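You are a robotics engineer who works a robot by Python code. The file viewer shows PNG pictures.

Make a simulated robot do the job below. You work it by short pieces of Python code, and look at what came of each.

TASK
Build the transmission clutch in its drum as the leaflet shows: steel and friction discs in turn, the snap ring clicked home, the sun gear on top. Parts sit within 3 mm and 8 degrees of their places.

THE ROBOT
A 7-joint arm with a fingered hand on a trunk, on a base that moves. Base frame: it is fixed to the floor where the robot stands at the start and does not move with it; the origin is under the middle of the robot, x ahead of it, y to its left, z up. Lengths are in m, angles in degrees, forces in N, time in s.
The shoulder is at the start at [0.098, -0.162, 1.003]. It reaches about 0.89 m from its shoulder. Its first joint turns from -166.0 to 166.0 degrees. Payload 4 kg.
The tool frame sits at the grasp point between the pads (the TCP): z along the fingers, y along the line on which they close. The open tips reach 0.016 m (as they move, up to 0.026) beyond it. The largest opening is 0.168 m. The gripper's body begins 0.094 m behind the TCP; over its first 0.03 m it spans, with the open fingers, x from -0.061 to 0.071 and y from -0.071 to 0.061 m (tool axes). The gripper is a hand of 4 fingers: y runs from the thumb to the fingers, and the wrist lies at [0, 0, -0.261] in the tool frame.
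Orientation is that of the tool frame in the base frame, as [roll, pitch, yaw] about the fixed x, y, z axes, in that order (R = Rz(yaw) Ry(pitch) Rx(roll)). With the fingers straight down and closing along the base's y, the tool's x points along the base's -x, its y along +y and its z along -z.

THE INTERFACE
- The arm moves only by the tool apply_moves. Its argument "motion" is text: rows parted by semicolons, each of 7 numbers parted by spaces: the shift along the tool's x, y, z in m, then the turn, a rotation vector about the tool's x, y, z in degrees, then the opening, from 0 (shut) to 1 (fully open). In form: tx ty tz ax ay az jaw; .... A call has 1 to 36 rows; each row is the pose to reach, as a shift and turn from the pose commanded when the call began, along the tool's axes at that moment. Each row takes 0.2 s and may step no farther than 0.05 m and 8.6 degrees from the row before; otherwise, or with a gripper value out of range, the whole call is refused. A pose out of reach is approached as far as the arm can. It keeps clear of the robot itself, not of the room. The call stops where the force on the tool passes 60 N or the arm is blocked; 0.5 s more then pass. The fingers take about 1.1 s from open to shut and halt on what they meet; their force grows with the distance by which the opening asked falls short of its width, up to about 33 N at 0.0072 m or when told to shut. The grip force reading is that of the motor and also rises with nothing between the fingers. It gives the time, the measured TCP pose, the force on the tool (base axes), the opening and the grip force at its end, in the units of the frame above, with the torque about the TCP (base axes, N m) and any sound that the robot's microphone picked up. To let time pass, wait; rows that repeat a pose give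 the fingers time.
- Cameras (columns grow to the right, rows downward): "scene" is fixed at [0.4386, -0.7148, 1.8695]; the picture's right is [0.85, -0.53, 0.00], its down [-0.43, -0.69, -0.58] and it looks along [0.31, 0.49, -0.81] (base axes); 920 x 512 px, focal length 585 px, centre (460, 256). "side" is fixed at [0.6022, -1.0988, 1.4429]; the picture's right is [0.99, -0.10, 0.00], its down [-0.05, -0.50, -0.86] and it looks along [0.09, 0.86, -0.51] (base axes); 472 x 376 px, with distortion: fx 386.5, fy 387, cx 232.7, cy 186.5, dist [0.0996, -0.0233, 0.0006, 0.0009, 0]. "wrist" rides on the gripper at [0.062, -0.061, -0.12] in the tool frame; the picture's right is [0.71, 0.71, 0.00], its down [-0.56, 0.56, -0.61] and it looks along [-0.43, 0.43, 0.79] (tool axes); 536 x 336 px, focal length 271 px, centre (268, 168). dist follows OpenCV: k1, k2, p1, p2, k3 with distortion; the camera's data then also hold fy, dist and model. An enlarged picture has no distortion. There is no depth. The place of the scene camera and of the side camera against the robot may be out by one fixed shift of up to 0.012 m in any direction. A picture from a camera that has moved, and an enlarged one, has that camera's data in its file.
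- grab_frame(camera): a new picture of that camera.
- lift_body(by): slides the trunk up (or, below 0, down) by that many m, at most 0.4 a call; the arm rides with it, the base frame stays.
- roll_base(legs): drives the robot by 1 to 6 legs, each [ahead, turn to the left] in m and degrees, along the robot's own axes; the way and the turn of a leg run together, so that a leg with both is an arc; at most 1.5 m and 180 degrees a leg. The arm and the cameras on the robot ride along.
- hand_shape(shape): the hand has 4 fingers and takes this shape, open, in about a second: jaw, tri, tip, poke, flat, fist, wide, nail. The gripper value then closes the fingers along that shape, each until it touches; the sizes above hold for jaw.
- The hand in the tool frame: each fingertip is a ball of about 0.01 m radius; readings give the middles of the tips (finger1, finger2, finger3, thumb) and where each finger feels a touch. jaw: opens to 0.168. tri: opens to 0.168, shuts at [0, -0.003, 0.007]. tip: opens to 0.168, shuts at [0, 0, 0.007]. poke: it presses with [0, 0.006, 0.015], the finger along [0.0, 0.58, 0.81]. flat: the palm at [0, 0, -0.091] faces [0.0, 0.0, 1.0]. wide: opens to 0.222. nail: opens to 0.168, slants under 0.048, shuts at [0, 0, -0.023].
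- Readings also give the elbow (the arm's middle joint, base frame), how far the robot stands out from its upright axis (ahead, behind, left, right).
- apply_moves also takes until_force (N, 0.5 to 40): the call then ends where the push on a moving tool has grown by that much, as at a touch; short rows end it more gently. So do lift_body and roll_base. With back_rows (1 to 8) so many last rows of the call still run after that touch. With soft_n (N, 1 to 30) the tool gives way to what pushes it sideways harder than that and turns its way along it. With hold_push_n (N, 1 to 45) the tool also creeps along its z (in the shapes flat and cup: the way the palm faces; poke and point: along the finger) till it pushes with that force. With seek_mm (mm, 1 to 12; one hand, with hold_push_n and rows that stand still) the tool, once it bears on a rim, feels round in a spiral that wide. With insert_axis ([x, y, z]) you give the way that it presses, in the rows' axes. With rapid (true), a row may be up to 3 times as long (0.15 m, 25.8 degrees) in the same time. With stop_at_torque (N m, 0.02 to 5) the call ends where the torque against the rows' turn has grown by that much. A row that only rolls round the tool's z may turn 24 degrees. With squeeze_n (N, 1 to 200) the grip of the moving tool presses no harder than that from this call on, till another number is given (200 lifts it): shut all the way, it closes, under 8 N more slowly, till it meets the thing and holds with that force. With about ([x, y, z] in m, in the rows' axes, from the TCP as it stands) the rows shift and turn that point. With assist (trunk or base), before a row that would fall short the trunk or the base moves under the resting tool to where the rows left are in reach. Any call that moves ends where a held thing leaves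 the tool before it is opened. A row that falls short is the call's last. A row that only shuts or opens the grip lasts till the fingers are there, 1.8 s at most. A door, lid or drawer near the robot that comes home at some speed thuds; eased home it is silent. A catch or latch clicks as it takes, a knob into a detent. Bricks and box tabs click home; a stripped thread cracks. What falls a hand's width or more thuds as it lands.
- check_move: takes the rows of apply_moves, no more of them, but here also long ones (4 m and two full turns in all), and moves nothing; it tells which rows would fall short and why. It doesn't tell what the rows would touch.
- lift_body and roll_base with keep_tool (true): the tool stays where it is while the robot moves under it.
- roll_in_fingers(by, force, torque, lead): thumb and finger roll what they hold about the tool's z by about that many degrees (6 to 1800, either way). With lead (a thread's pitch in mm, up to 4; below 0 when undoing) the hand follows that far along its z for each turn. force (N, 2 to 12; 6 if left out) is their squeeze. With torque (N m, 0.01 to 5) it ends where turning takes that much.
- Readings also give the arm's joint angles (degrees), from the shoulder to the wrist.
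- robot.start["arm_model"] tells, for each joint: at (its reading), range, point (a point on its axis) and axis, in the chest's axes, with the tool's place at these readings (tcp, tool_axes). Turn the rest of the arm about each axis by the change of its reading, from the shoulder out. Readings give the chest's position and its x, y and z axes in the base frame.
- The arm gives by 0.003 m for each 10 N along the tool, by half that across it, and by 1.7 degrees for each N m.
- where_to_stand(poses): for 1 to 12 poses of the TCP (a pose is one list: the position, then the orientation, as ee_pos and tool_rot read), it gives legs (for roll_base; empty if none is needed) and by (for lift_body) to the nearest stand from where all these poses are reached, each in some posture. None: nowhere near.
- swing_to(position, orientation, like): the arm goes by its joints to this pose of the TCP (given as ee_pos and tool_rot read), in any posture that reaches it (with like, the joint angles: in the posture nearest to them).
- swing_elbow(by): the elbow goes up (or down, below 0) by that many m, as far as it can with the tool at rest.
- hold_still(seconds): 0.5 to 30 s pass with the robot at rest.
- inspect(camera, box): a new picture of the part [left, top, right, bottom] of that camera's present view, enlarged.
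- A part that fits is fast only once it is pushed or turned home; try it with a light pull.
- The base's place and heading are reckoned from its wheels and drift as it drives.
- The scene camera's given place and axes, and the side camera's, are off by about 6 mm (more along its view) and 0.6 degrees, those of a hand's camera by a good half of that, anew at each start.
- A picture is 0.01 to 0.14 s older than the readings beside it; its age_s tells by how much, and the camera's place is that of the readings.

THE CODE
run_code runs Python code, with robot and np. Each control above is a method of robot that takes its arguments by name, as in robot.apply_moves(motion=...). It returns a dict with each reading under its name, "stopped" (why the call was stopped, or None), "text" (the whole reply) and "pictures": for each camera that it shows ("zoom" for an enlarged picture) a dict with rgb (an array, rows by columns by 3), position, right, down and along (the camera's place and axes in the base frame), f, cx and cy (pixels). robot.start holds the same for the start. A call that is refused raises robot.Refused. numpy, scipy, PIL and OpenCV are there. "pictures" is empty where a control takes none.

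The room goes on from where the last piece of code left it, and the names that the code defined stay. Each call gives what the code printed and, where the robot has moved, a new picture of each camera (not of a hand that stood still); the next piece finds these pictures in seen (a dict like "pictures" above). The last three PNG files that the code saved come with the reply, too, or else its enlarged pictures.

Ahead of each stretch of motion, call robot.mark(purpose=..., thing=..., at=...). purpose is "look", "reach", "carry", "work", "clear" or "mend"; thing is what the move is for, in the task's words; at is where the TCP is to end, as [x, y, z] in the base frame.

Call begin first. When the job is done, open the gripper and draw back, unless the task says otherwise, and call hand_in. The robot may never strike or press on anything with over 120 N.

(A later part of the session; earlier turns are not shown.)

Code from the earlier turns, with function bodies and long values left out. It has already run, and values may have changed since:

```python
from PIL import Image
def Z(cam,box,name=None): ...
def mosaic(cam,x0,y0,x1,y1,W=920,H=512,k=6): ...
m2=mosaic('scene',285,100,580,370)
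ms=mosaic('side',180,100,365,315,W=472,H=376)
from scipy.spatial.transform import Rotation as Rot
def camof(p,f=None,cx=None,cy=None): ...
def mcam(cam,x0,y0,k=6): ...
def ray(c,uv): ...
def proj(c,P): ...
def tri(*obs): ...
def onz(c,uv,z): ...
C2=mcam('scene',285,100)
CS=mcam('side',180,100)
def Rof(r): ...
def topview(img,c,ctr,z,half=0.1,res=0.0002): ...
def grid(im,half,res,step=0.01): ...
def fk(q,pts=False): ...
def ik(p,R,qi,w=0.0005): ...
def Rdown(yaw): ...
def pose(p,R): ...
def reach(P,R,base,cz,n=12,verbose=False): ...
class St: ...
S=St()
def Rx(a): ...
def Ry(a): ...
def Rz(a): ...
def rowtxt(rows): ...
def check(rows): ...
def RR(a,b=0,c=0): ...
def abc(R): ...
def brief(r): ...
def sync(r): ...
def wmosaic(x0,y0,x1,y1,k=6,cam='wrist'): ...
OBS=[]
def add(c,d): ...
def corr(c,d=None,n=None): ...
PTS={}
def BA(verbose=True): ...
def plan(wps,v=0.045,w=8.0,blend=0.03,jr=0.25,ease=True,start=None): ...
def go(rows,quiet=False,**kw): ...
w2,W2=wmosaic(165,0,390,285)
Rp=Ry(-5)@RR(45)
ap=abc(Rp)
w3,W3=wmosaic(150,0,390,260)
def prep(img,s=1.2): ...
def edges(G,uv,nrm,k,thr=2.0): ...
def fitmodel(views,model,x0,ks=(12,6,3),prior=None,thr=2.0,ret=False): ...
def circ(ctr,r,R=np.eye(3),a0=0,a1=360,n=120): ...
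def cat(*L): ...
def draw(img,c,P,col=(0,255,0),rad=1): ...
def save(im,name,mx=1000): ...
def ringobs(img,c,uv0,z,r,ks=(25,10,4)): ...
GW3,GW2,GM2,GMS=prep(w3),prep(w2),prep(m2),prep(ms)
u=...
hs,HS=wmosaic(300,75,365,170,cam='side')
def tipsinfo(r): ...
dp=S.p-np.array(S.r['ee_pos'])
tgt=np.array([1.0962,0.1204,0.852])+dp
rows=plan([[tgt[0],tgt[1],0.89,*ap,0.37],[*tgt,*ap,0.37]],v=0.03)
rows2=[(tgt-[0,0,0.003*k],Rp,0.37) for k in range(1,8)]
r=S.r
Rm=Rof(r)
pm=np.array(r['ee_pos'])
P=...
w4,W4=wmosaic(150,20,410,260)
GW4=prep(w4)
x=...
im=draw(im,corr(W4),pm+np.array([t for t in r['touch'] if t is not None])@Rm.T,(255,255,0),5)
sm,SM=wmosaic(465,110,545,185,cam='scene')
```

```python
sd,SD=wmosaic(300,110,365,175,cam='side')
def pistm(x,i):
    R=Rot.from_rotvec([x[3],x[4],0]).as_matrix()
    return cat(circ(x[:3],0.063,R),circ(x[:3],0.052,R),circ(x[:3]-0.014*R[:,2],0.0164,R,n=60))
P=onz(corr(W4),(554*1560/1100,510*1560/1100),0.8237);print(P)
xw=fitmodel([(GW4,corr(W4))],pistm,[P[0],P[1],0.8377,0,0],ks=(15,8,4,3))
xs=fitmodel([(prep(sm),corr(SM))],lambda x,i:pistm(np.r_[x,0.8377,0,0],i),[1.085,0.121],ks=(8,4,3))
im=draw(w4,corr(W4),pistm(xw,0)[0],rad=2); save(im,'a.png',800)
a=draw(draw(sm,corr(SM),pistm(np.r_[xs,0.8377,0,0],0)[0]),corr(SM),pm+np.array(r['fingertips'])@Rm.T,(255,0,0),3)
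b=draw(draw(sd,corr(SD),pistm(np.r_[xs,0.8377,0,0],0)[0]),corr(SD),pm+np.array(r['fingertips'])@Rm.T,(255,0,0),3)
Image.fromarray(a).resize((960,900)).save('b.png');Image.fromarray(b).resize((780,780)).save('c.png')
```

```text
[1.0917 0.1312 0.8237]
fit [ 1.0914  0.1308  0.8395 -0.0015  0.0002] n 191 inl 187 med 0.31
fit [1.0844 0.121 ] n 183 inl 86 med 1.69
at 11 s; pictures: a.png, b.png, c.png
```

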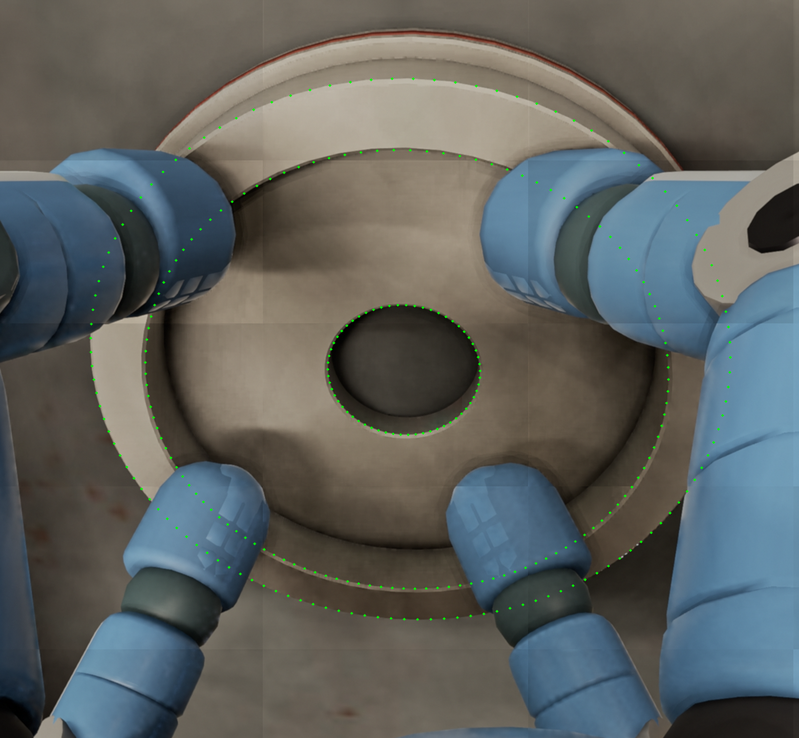

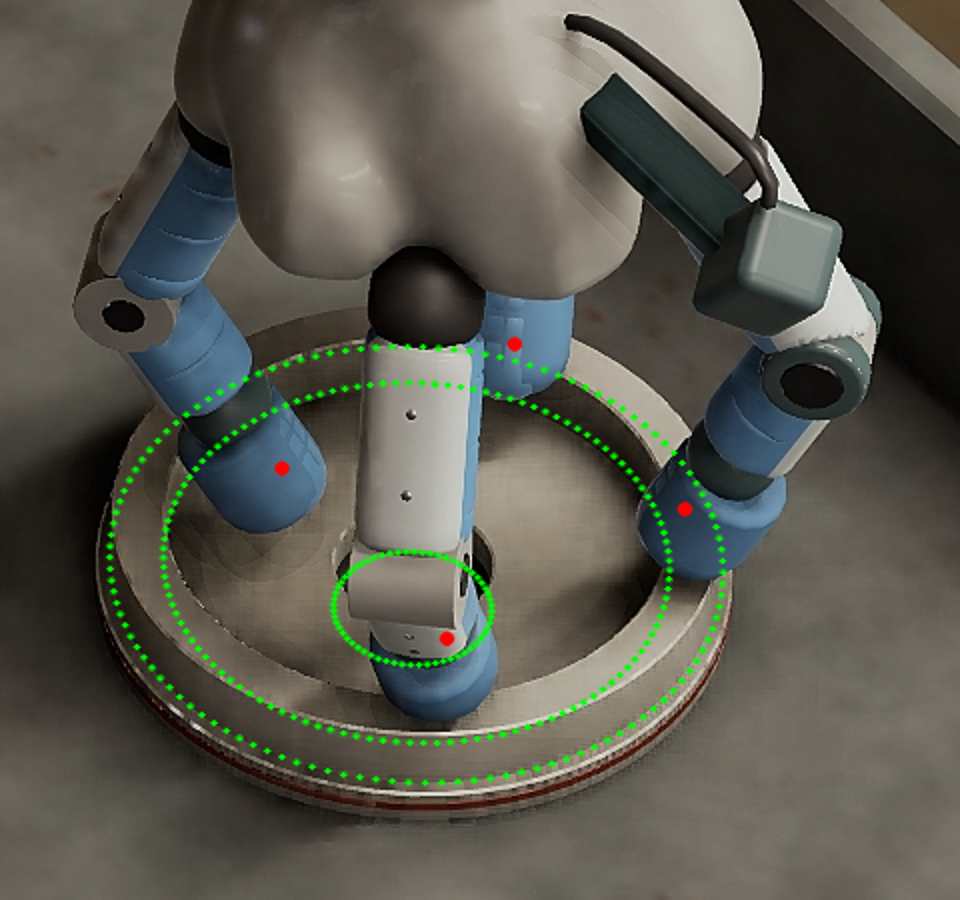

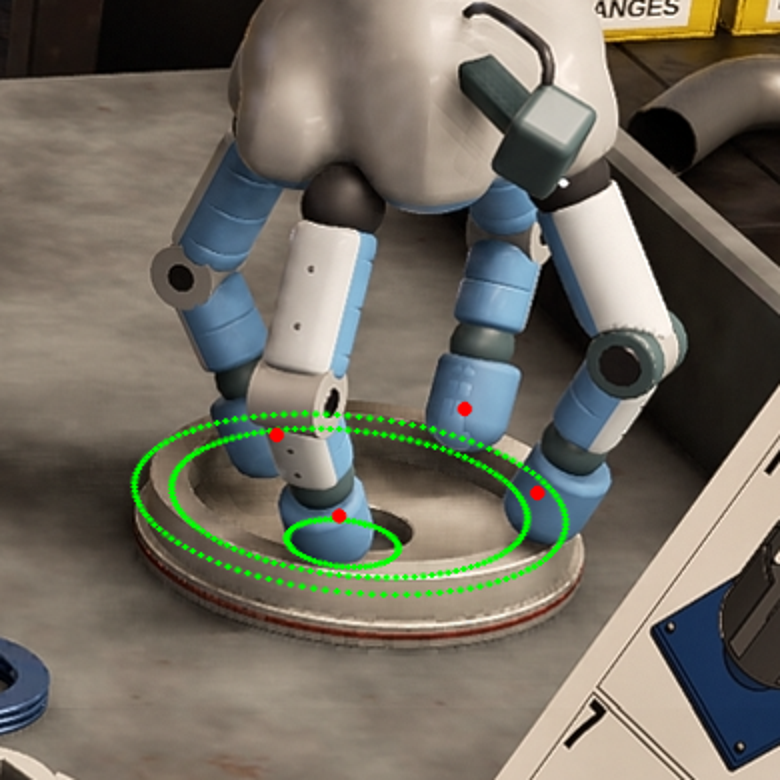

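```python
robot.mark(purpose='mend',thing='piston',at=[1.0915,0.131,0.842])
rows=[(S.p+[-0.001,0.001,0.004],Rp,0.3),(np.array([1.0935,0.128,0.860]),Rp,0.25),(np.array([1.0915,0.131,0.855]),Rp,0.25),(np.array([1.0915,0.131,0.850]),Rp,0.25)]
r=go(rows); tipsinfo(r)
rows2=[(S.p-[0,0,0.002*k],Rp,0.25) for k in range(1,8)]
r=go(rows2,until_force=2.5); tipsinfo(r)
```

```text
clock 11.9 | ee_pos [1.0901, 0.1294, 0.8497] | tool_rot [-176.7, 3.5, -135.1] | wrist_force [-0.1, -0.7, 0.8] | ft_torque [0.03, 0.0, 0.01] | gripper_width 0.0433 | grip_force 0.1 | joint angles [2.4, -6.5, 68.5, 35.6, 1.2, 71.0, -129.9] | robot x, y, heading [0.3038, 0.0716, 1.9] | stopped None
  extra {"joints allow a turn about the tool's z of": [300.0, -40.0]}
  tips [[0.0292, 0.0004, 0.0058], [0.0001, 0.0303, 0.0065], [-0.0297, -0.0003, 0.0062], [-0.0001, -0.03, 0.006]] {}
clock 13.2 | ee_pos [1.0909, 0.1289, 0.8489] | tool_rot [-176.7, 3.5, -135.1] | wrist_force [-0.5, -0.2, 1.4] | ft_torque [0.05, 0.1, 0.0] | gripper_width 0.0422 | grip_force 0.0 | joint angles [2.4, -6.6, 68.7, 35.7, 1.2, 70.8, -129.9] | robot x, y, heading [0.3039, 0.0716, 1.9] | stopped stopped in row 4: the force on the tool changed by as much as was asked; the commanded pose now lies on the row's line, as far along as the tool got
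  extra {'touch': [[0.0309, 0.0054, 0.0173], [0.0059, 0.0311, 0.0187], None, None], "joints allow a turn about the tool's z of": [300.0, -40.0], 'stopped in row 4': "the force on the tool changed by as much as was asked; the commanded pose now lies on the row's line, as far along as the tool got"}
  tips [[0.0295, -0.0009, 0.007], [-0.0002, 0.0295, 0.0073], [-0.0297, -0.0003, 0.0062], [-0.0001, -0.03, 0.006]] {'touch': [[0.0309, 0.0054, 0.0173], [0.0059, 0.0311, 0.0187], None, None]}
at 13 s; pictures: scene, wrist, side
```

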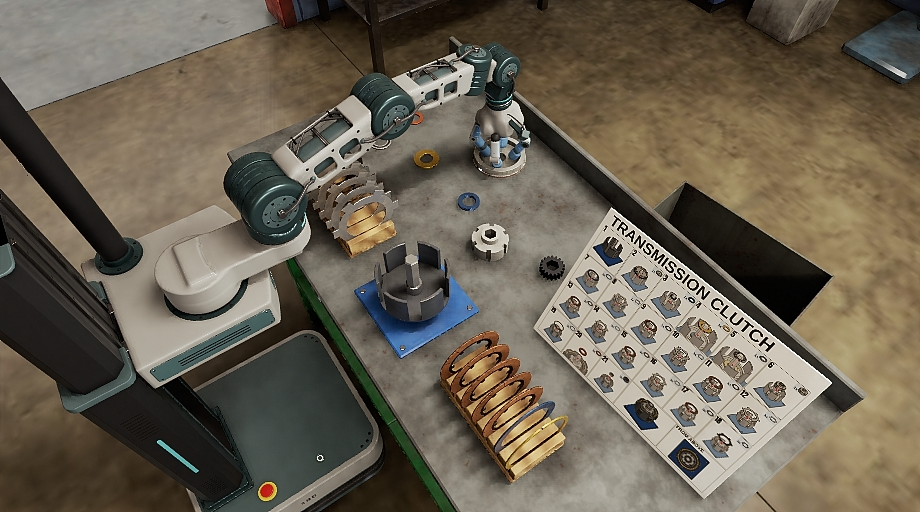

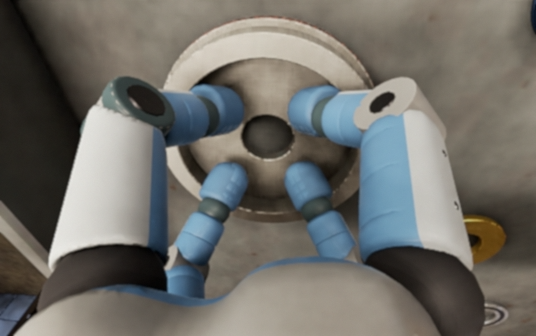

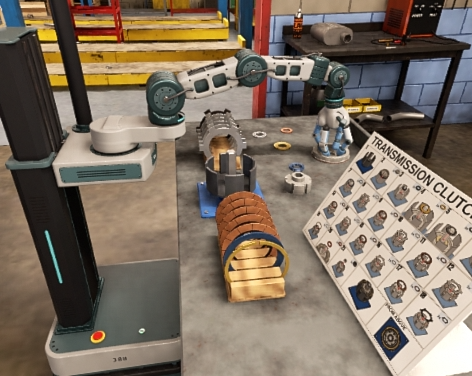

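```python
robot.mark(purpose='reach',thing='piston',at=[1.0915,0.131,0.849])
Rp=Ry(-3)@RR(45); ap=abc(Rp)
p=np.array([1.0918,0.1305,0.8492])
rows=[(p,Ry(-4)@RR(45),0.29),(p,Rp,0.33),(p,Rp,0.37),(p,Rp,0.41),(p,Rp,0.44),(p,Rp,0.44)]
print(check(rows))
r=go(rows); tipsinfo(r)
```

```text
every row is in reach
fingertips at the last pose, as now bent (base frame): [[1.07, 0.11, 0.84], [1.07, 0.153, 0.84], [1.112, 0.152, 0.843], [1.112, 0.11, 0.843]]
clock 15.4 | ee_pos [1.09, 0.1312, 0.8495] | tool_rot [-178.1, 2.1, -135.1] | wrist_force [2.4, 0.0, 5.2] | ft_torque [-0.03, 0.33, -0.03] | gripper_width 0.0708 | grip_force 0.1 | joint angles [-0.6, -2.7, 75.5, 22.3, 0.8, 79.3, -130.3] | robot x, y, heading [0.3039, 0.0716, 1.9] | stopped None
  extra {'mean force': [1.57, 0.12, 2.14], 'touch': [[0.0531, -0.0006, 0.0063], [0.0008, 0.052, 0.006], [-0.0505, 0.005, 0.0097], [-0.0038, -0.0518, 0.0098]], "joints allow a turn about the tool's z of": [300.0, -40.0]}
  tips [[0.0431, -0.0005, 0.0054], [-0.0003, 0.0416, 0.0054], [-0.0433, -0.0001, 0.0054], [0.0002, -0.0438, 0.0061]] {'touch': [[0.0531, -0.0006, 0.0063], [0.0008, 0.052, 0.006], [-0.0505, 0.005, 0.0097], [-0.0038, -0.0518, 0.0098]]}
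at 15 s; pictures: scene, wrist, side
```

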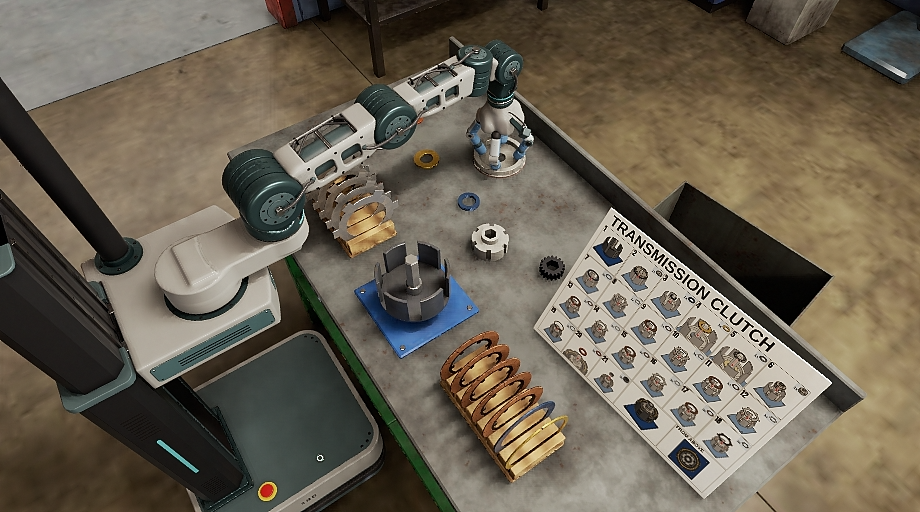

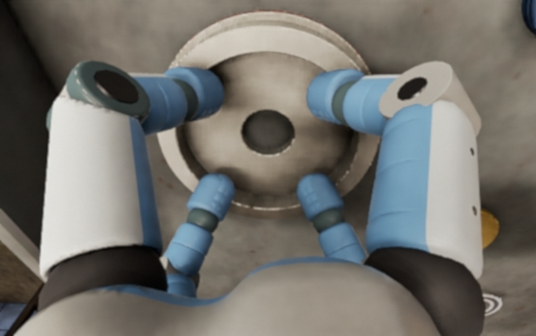

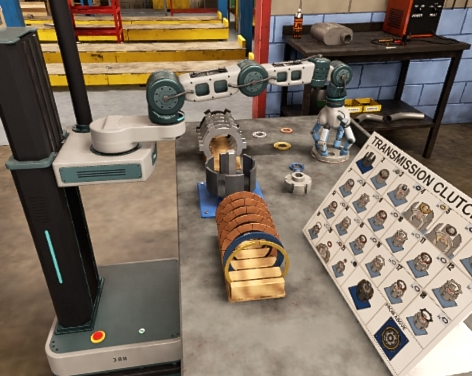

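```python
robot.mark(purpose='carry',thing='piston',at=[1.082,0.128,0.875])
p=S.p.copy()
rows=[(p-[0,0,0.001],Rp,0.48),(p-[0,0,0.001],Rp,0.48),(p+[0,0,0.003],Rp,0.48),(p+[-0.002,0,0.009],Rp,0.48),(p+[-0.006,-0.001,0.018],Rp,0.48),(p+[-0.01,-0.002,0.026],Rp,0.48)]
r=go(rows); tipsinfo(r)
sd,SD=wmosaic(300,110,365,175,cam='side'); Image.fromarray(sd).resize((780,780)).save('c.png')
```

```text
clock 22.4 | ee_pos [1.08, 0.1295, 0.8719] | tool_rot [-177.9, 2.0, -135.1] | wrist_force [-0.5, -0.5, -0.4] | ft_torque [0.03, 0.0, 0.01] | gripper_width 0.0804 | grip_force 0.0 | joint angles [2.1, -6.3, 66.2, 35.4, 1.7, 75.5, -130.3] | robot x, y, heading [0.3038, 0.0716, 1.8] | stopped None
  extra {"joints allow a turn about the tool's z of": [330.0, -40.0]}
  tips [[0.0492, -0.0003, 0.0069], [0.0002, 0.0499, 0.0067], [-0.0488, -0.0003, 0.0059], [-0.0002, -0.0502, 0.0075]] {}
at 22 s; pictures: scene, wrist, side, c.png
```

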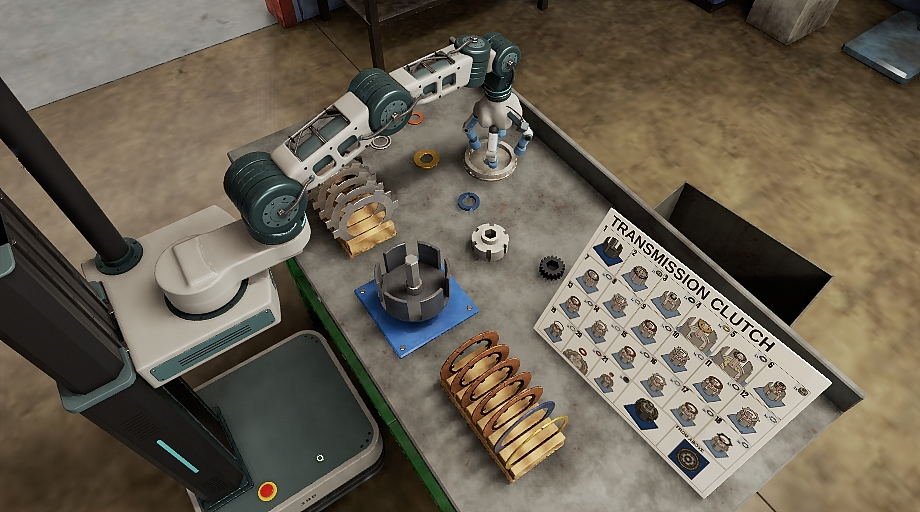

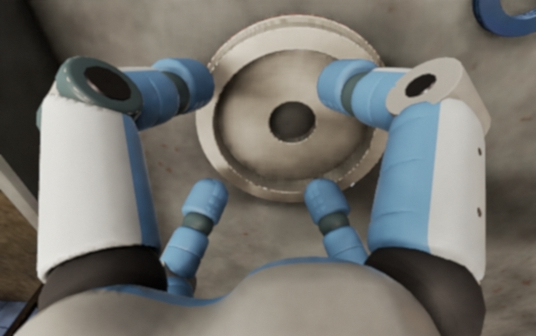

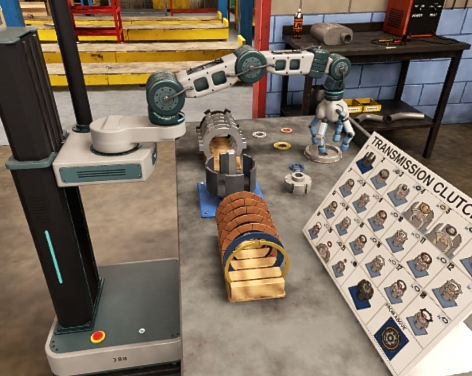

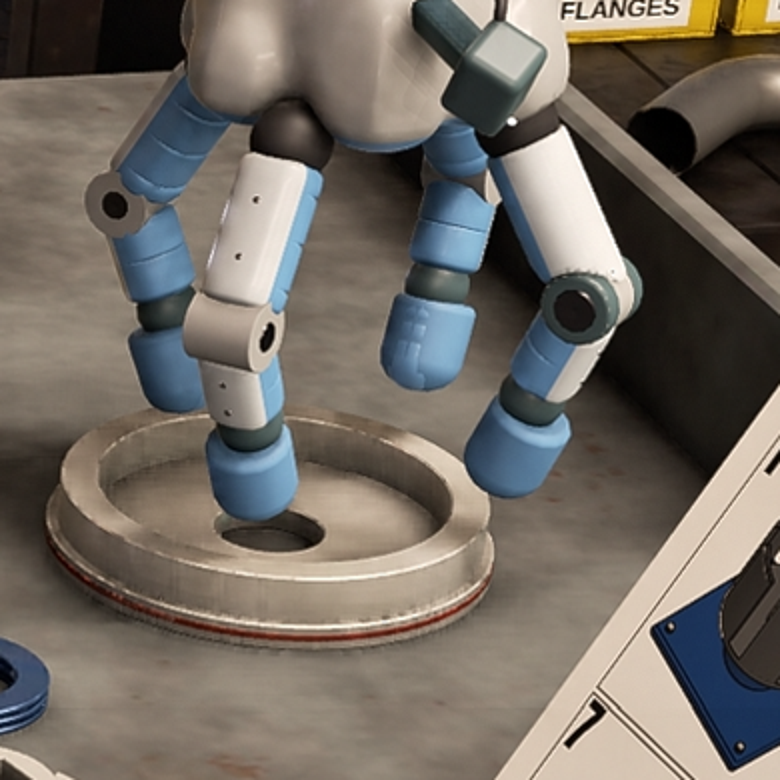

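```python
w5,W5=wmosaic(180,0,410,220)
P=onz(corr(W5),((292-180)*6,121*6),0.8255);print(P)
xw=fitmodel([(prep(w5),corr(W5))],pistm,[P[0],P[1],0.8395,0,0],ks=(15,8,4,3))
save(draw(w5,corr(W5),pistm(xw,0)[0],rad=2),'a.png',700)
Rl=RR(45)
rows=plan([[xw[0]+0.001,xw[1],0.868,45,0,0,0.24],[xw[0]+0.001,xw[1],0.853,45,0,0,0.24]],v=0.012,jr=0.1)
print(len(rows),check(rows+[(np.array([xw[0]+0.001,xw[1],0.843]),Rl,0.24),(np.array([xw[0]-0.01,xw[1],0.88]),Rl,0.24)]))
```

```text
[1.066  0.1296 0.8255]
fit [ 1.0658  0.1315  0.8395 -0.0025  0.0026] n 233 inl 223 med 0.19
4 every row is in reach
fingertips at the last pose, as now bent (base frame): [[1.019, 0.097, 0.872], [1.02, 0.168, 0.872], [1.09, 0.167, 0.872], [1.09, 0.097, 0.872]]
at 22 s; pictures: scene, wrist, side, a.png
```

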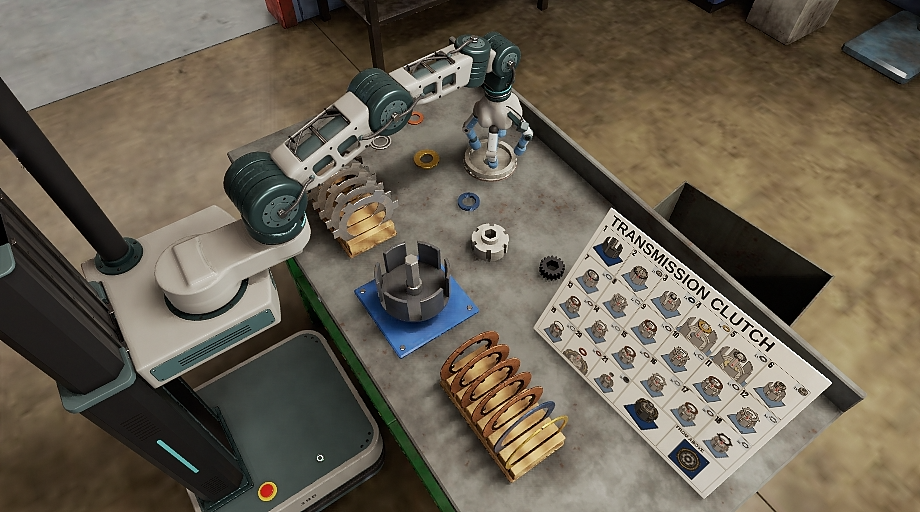

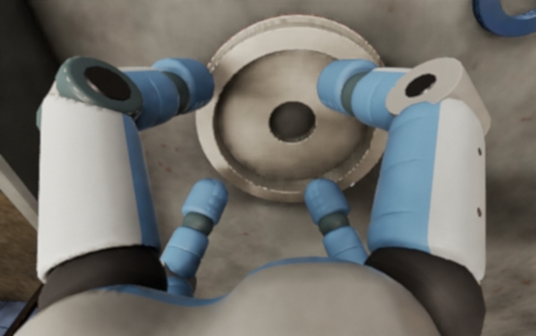

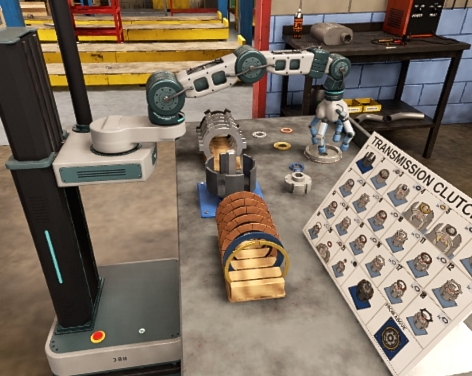

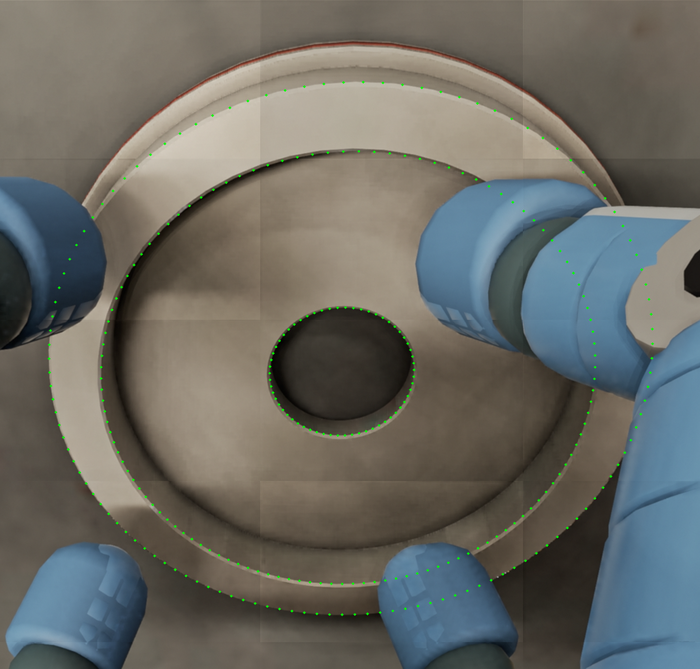

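```python
robot.mark(purpose='mend',thing='piston',at=[1.066,0.1315,0.846])
c=np.array([1.0668,0.1315,0])
rows=[(np.array([1.076,0.130,0.876]),Ry(-2)@Rl,0.36),(np.array([1.070,0.131,0.874]),Ry(-1)@Rl,0.26),(c+[0,0,0.868],Rl,0.26),(c+[0,0,0.860],Rl,0.26),(c+[0,0,0.853],Rl,0.26)]
r=go(rows); tipsinfo(r)
r=go([(S.p-[0,0,0.002*k],Rl,0.26) for k in range(1,7)],until_force=4); tipsinfo(r)
```

```text
clock 23.9 | ee_pos [1.0663, 0.1317, 0.8499] | tool_rot [-180.0, -0.2, -135.3] | wrist_force [0.0, -0.3, -0.1] | ft_torque [0.03, 0.01, -0.01] | gripper_width 0.0427 | grip_force 0.1 | joint angles [2.2, -6.7, 67.2, 38.0, 0.8, 75.0, -129.2] | robot x, y, heading [0.3039, 0.0716, 1.9] | stopped None
  extra {"joints allow a turn about the tool's z of": [330.0, -40.0]}
  tips [[0.0298, -0.0007, 0.006], [0.0004, 0.0302, 0.0065], [-0.0304, 0.0007, 0.0056], [0.0, -0.0304, 0.0067]] {}
clock 25.6 | ee_pos [1.0655, 0.1323, 0.8453] | tool_rot [-179.9, -0.2, -135.3] | wrist_force [0.0, 0.4, 1.2] | ft_torque [-0.03, -0.01, -0.01] | gripper_width 0.0431 | grip_force 0.1 | joint angles [2.3, -6.8, 67.4, 38.4, 0.9, 74.2, -129.2] | robot x, y, heading [0.3039, 0.0716, 1.9] | stopped stopped in row 6: the force on the tool changed by as much as was asked; the commanded pose now lies on the row's line, as far along as the tool got
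  extra {'touch': [None, None, None, [-0.0011, -0.0334, 0.0178]], "joints allow a turn about the tool's z of": [330.0, -40.0], 'stopped in row 6': "the force on the tool changed by as much as was asked; the commanded pose now lies on the row's line, as far along as the tool got"}
  tips [[0.0308, 0.0006, 0.0068], [0.0007, 0.0306, 0.0072], [-0.0309, -0.0001, 0.0064], [0.0, -0.0304, 0.0067]] {'touch': [None, None, None, [-0.0011, -0.0334, 0.0178]]}
at 26 s; pictures: scene, wrist, side
```

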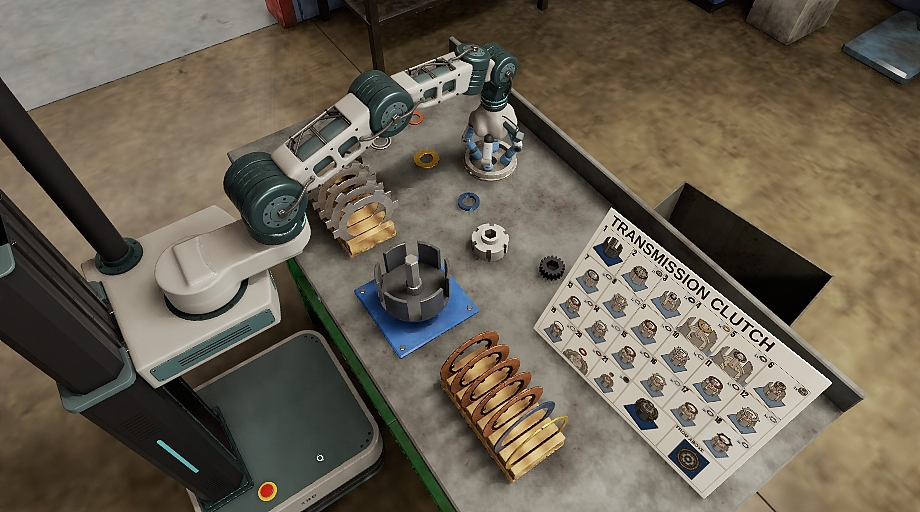

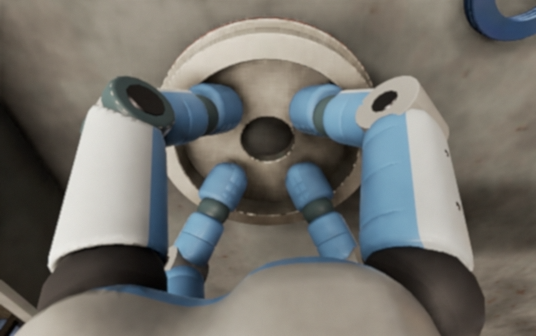

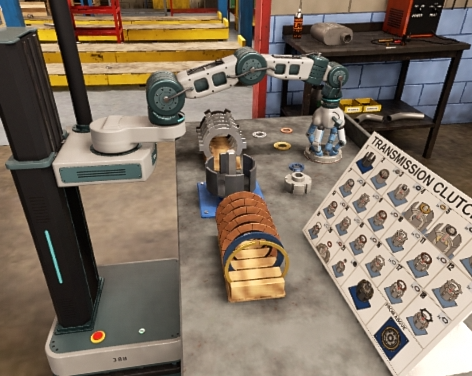

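```python
robot.mark(purpose='reach',thing='piston',at=[1.066,0.132,0.844])
p=S.p+[0,0,-0.0015]; R_=S.R.copy()
r=go([(p,R_,0.33),(p+[0,0,-0.0003],R_,0.40),(p+[0,0,-0.0006],R_,0.46)]); tipsinfo(r)
```

```text
clock 31.2 | ee_pos [1.0649, 0.1342, 0.8502] | tool_rot [-179.8, 0.0, -135.5] | wrist_force [-2.6, 1.4, 12.6] | ft_torque [0.01, 0.06, -0.2] | gripper_width 0.0709 | grip_force 0.0 | joint angles [2.2, -6.8, 67.1, 38.2, 0.7, 74.6, -128.7] | robot x, y, heading [0.3038, 0.0716, 1.9] | stopped None
  extra {'touch': [[0.0513, -0.0015, 0.0095], [0.0009, 0.0516, 0.008], [-0.0531, 0.0012, 0.0085], [-0.002, -0.0529, 0.0087]], "joints allow a turn about the tool's z of": [330.0, -40.0]}
  tips [[0.043, 0.0001, 0.0062], [-0.0004, 0.0427, 0.0064], [-0.0442, 0.0002, 0.0067], [0.0001, -0.044, 0.0057]] {'touch': [[0.0513, -0.0015, 0.0095], [0.0009, 0.0516, 0.008], [-0.0531, 0.0012, 0.0085], [-0.002, -0.0529, 0.0087]]}
at 31 s; pictures: scene, wrist, side
```

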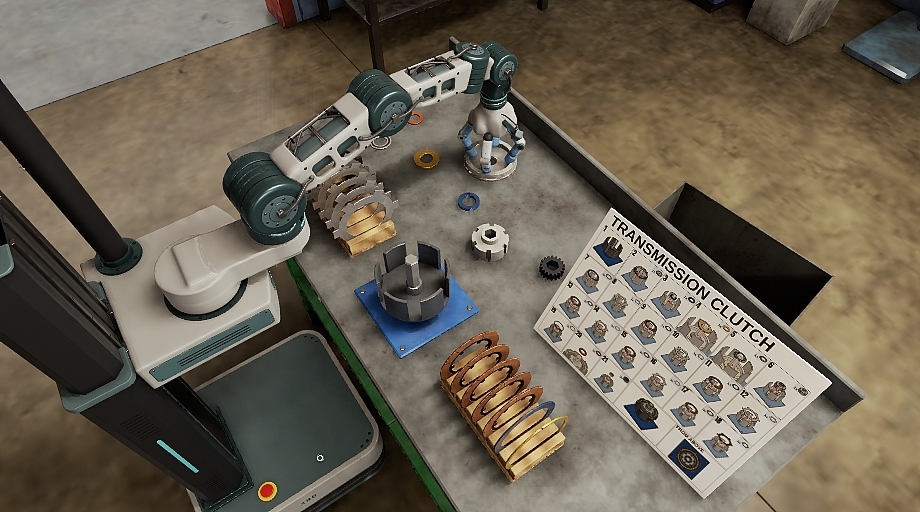

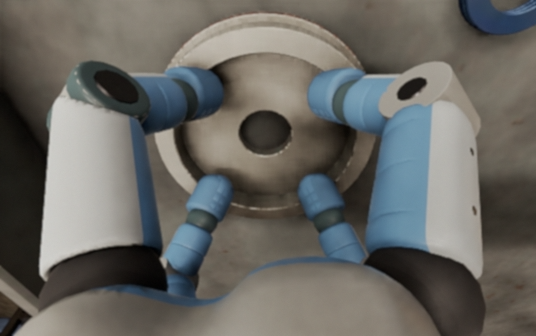

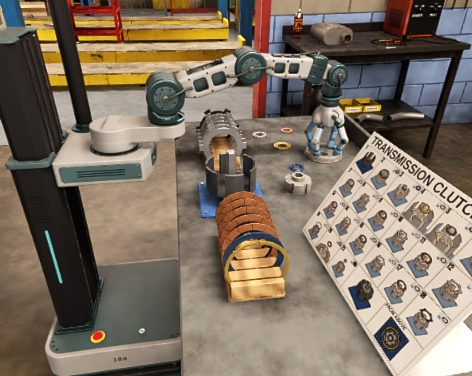

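```python
for k in range(2):
    r=robot.hold_still(seconds=1.0); brief(r); tipsinfo(r); S.r=r
w6,W6=wmosaic(120,20,420,260,k=4); save(w6,'a.png',1200)
sd,SD=wmosaic(295,110,360,175,cam='side'); Image.fromarray(sd).resize((780,780)).save('c.png')
```

```text
clock 34.4 | ee_pos [1.0649, 0.1342, 0.8502] | tool_rot [-179.9, -0.1, -135.4] | wrist_force [-3.1, 0.8, 12.4] | ft_torque [0.0, 0.06, -0.22] | gripper_width 0.0709 | grip_force 0.1 | joint angles [2.2, -6.8, 67.1, 38.2, 0.7, 74.6, -128.7] | robot x, y, heading [0.3038, 0.0716, 1.9] | stopped None
  extra {'mean force': [-3.07, 1.87, 12.77], 'touch': [[0.0523, -0.002, 0.0085], [0.0006, 0.0522, 0.0078], [-0.0527, 0.0018, 0.0093], [-0.0028, -0.0532, 0.0092]]}
  tips [[0.043, 0.0001, 0.0062], [-0.0004, 0.0427, 0.0064], [-0.0442, 0.0002, 0.0067], [0.0001, -0.044, 0.0057]] {'touch': [[0.0523, -0.002, 0.0085], [0.0006, 0.0522, 0.0078], [-0.0527, 0.0018, 0.0093], [-0.0028, -0.0532, 0.0092]]}
clock 35.7 | ee_pos [1.0649, 0.1342, 0.8502] | tool_rot [-179.9, -0.1, -135.4] | wrist_force [-3.0, 1.1, 12.8] | ft_torque [0.0, 0.05, -0.18] | gripper_width 0.0709 | grip_force 0.0 | joint angles [2.2, -6.8, 67.1, 38.2, 0.7, 74.7, -128.7] | robot x, y, heading [0.3038, 0.0716, 1.9] | stopped None
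  extra {'mean force': [-2.92, 1.76, 12.76], 'touch': [[0.0516, -0.0028, 0.0095], [0.0017, 0.0518, 0.0078], [-0.0526, 0.0018, 0.0083], [-0.0023, -0.0527, 0.0087]]}
  tips [[0.043, 0.0001, 0.0062], [-0.0004, 0.0427, 0.0064], [-0.0442, 0.0002, 0.0067], [0.0001, -0.044, 0.0057]] {'touch': [[0.0516, -0.0028, 0.0095], [0.0017, 0.0518, 0.0078], [-0.0526, 0.0018, 0.0083], [-0.0023, -0.0527, 0.0087]]}
at 40 s; pictures: scene, wrist, side, a.png, c.png
```

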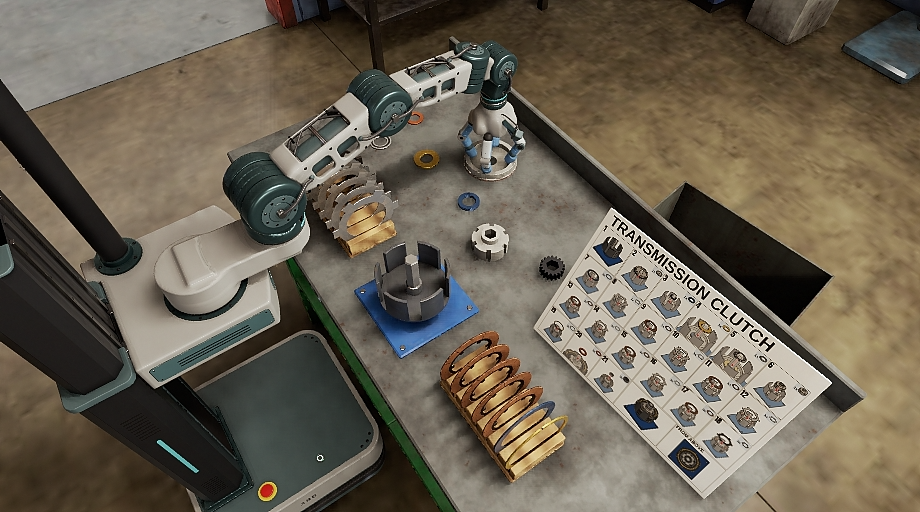

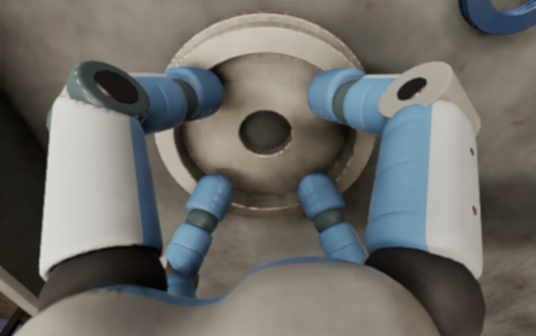

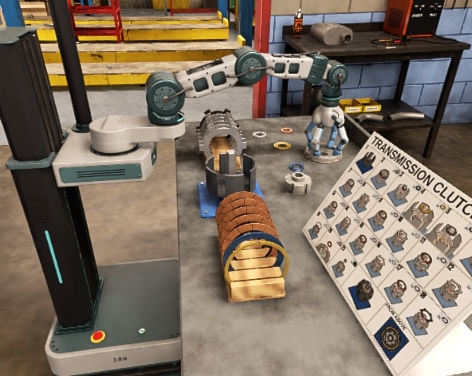

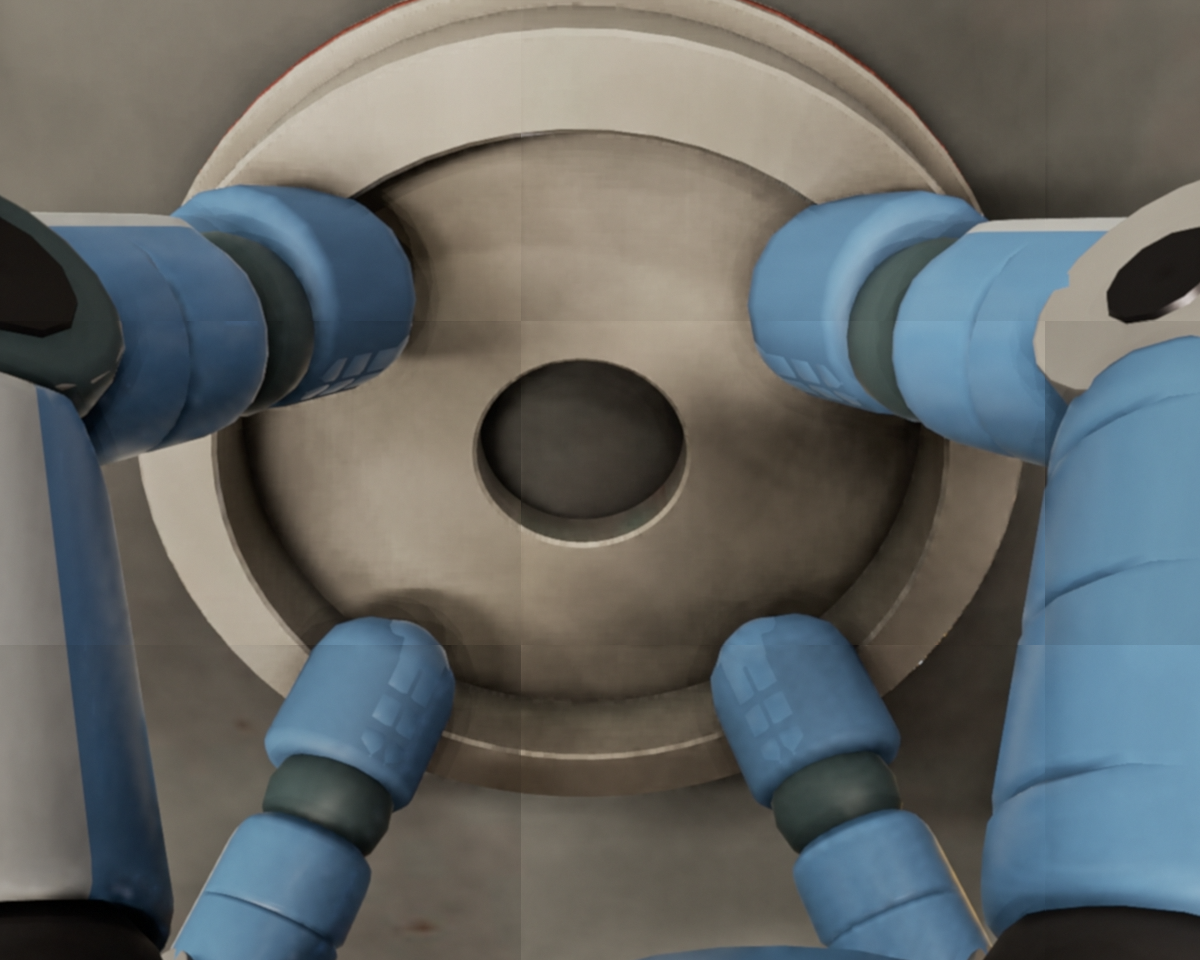

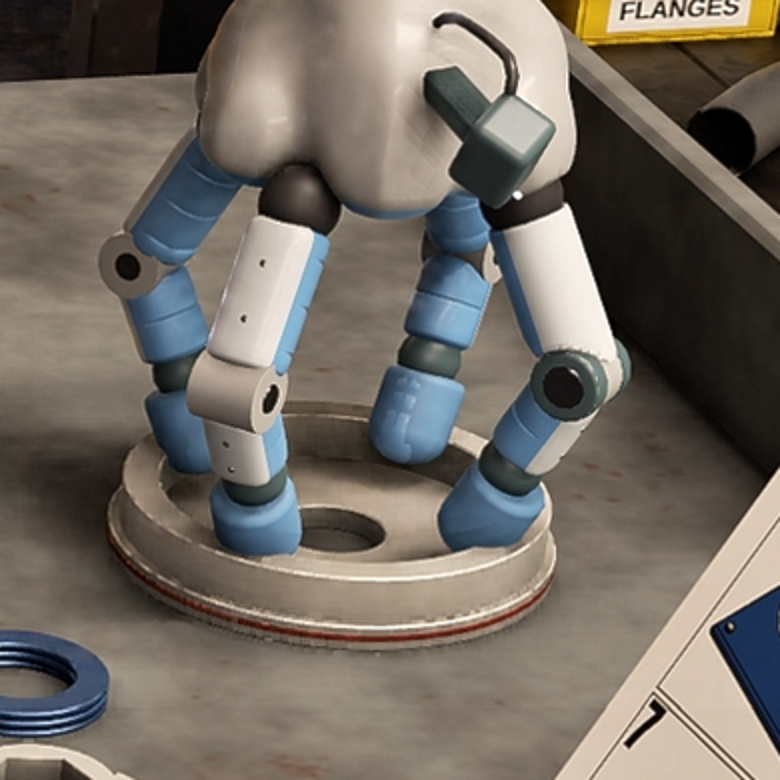

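```python
robot.mark(purpose='carry',thing='piston',at=[1.065,0.133,0.856])
p=S.p.copy()
r=go([(p+[0,0,d],S.R,0.46) for d in (0.002,0.005,0.008,0.011,0.013)]); tipsinfo(r)
```

```text
clock 42.0 | ee_pos [1.0668, 0.1335, 0.8547] | tool_rot [-180.0, -0.3, -135.2] | wrist_force [-0.5, 0.3, -4.2] | ft_torque [-0.02, 0.01, 0.02] | gripper_width 0.0709 | grip_force 0.0 | joint angles [2.1, -6.7, 66.8, 37.8, 0.8, 75.5, -129.1] | robot x, y, heading [0.3039, 0.0716, 1.8] | stopped None
  extra {'touch': [[0.0517, -0.0058, 0.0103], [0.0045, 0.0503, 0.0108], [-0.0513, 0.0043, 0.0086], [-0.0041, -0.0536, 0.0099]], "joints allow a turn about the tool's z of": [330.0, -40.0]}
  tips [[0.0435, 0.0004, 0.0063], [-0.0004, 0.0427, 0.0064], [-0.0442, 0.0002, 0.0067], [0.0001, -0.0453, 0.0066]] {'touch': [[0.0517, -0.0058, 0.0103], [0.0045, 0.0503, 0.0108], [-0.0513, 0.0043, 0.0086], [-0.0041, -0.0536, 0.0099]]}
at 42 s; pictures: scene, wrist, side
```

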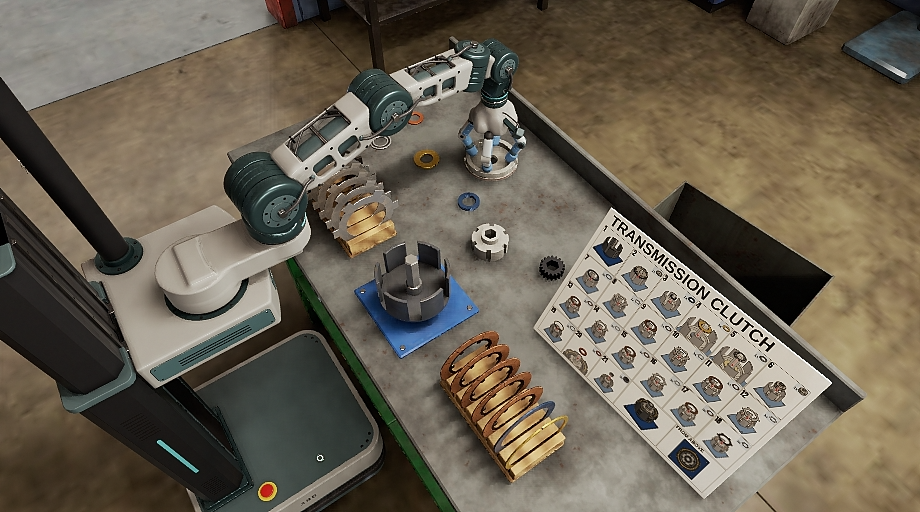

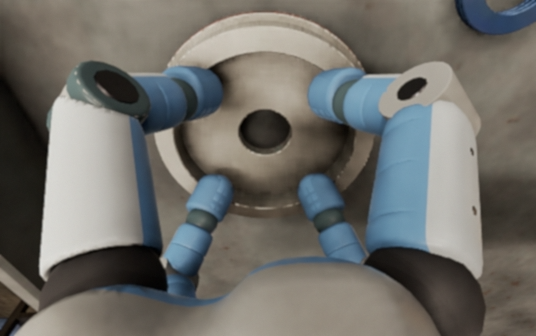

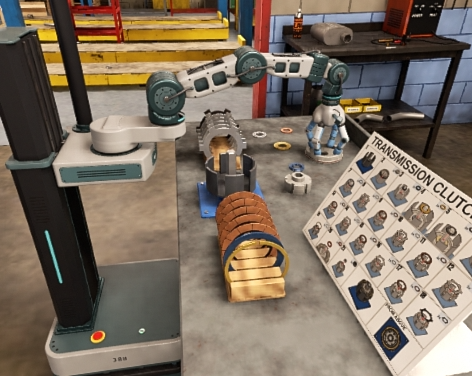

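```python
def intool(c,P): return c['tR'].T@(np.array(P)-c['tp'])
def pist_in_hand(x0=None):
    w,W=wmosaic(150,0,390,230,k=4); cc=corr(W)
    P=W['tp']+W['tR']@np.array([0,0,0.012])
    x=fitmodel([(prep(w),cc)],pistm,[P[0],P[1],P[2],0,0] if x0 is None else x0,ks=(14,8,4,2))
    print('in tool',intool(W,x[:3]),'tilt deg',np.degrees(x[3:5]))
    return x,w,W
x,w,W=pist_in_hand()
r=robot.hold_still(seconds=2.0); brief(r); S.r=r
x,w,W=pist_in_hand(x)
save(draw(w,corr(W),pistm(x,0)[0]),'a.png',700)
```

```text
fit [ 1.0661  0.1321  0.843  -0.0003  0.0013] n 194 inl 183 med 0.21
in tool [ 0.0014 -0.0005  0.0118] tilt deg [-0.019   0.0727]
clock 48.4 | ee_pos [1.0669, 0.1338, 0.8546] | tool_rot [-180.0, -0.3, -135.2] | wrist_force [0.1, 0.4, -3.8] | ft_torque [0.02, 0.03, 0.01] | gripper_width 0.0709 | grip_force 0.1 | joint angles [2.1, -6.7, 66.8, 37.8, 0.9, 75.5, -129.2] | robot x, y, heading [0.3039, 0.0716, 1.9] | stopped None
  extra {'mean force': [0.15, 0.05, -4.15], 'touch': [[0.0519, -0.0044, 0.0089], [0.0044, 0.0511, 0.0096], [-0.0524, 0.0037, 0.009], [-0.0035, -0.0532, 0.0097]]}
fit [ 1.0661  0.1321  0.843  -0.0004  0.0011] n 193 inl 186 med 0.16
in tool [ 0.0017 -0.0007  0.0116] tilt deg [-0.0246  0.0614]
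at 51 s; pictures: scene, wrist, side, a.png
```

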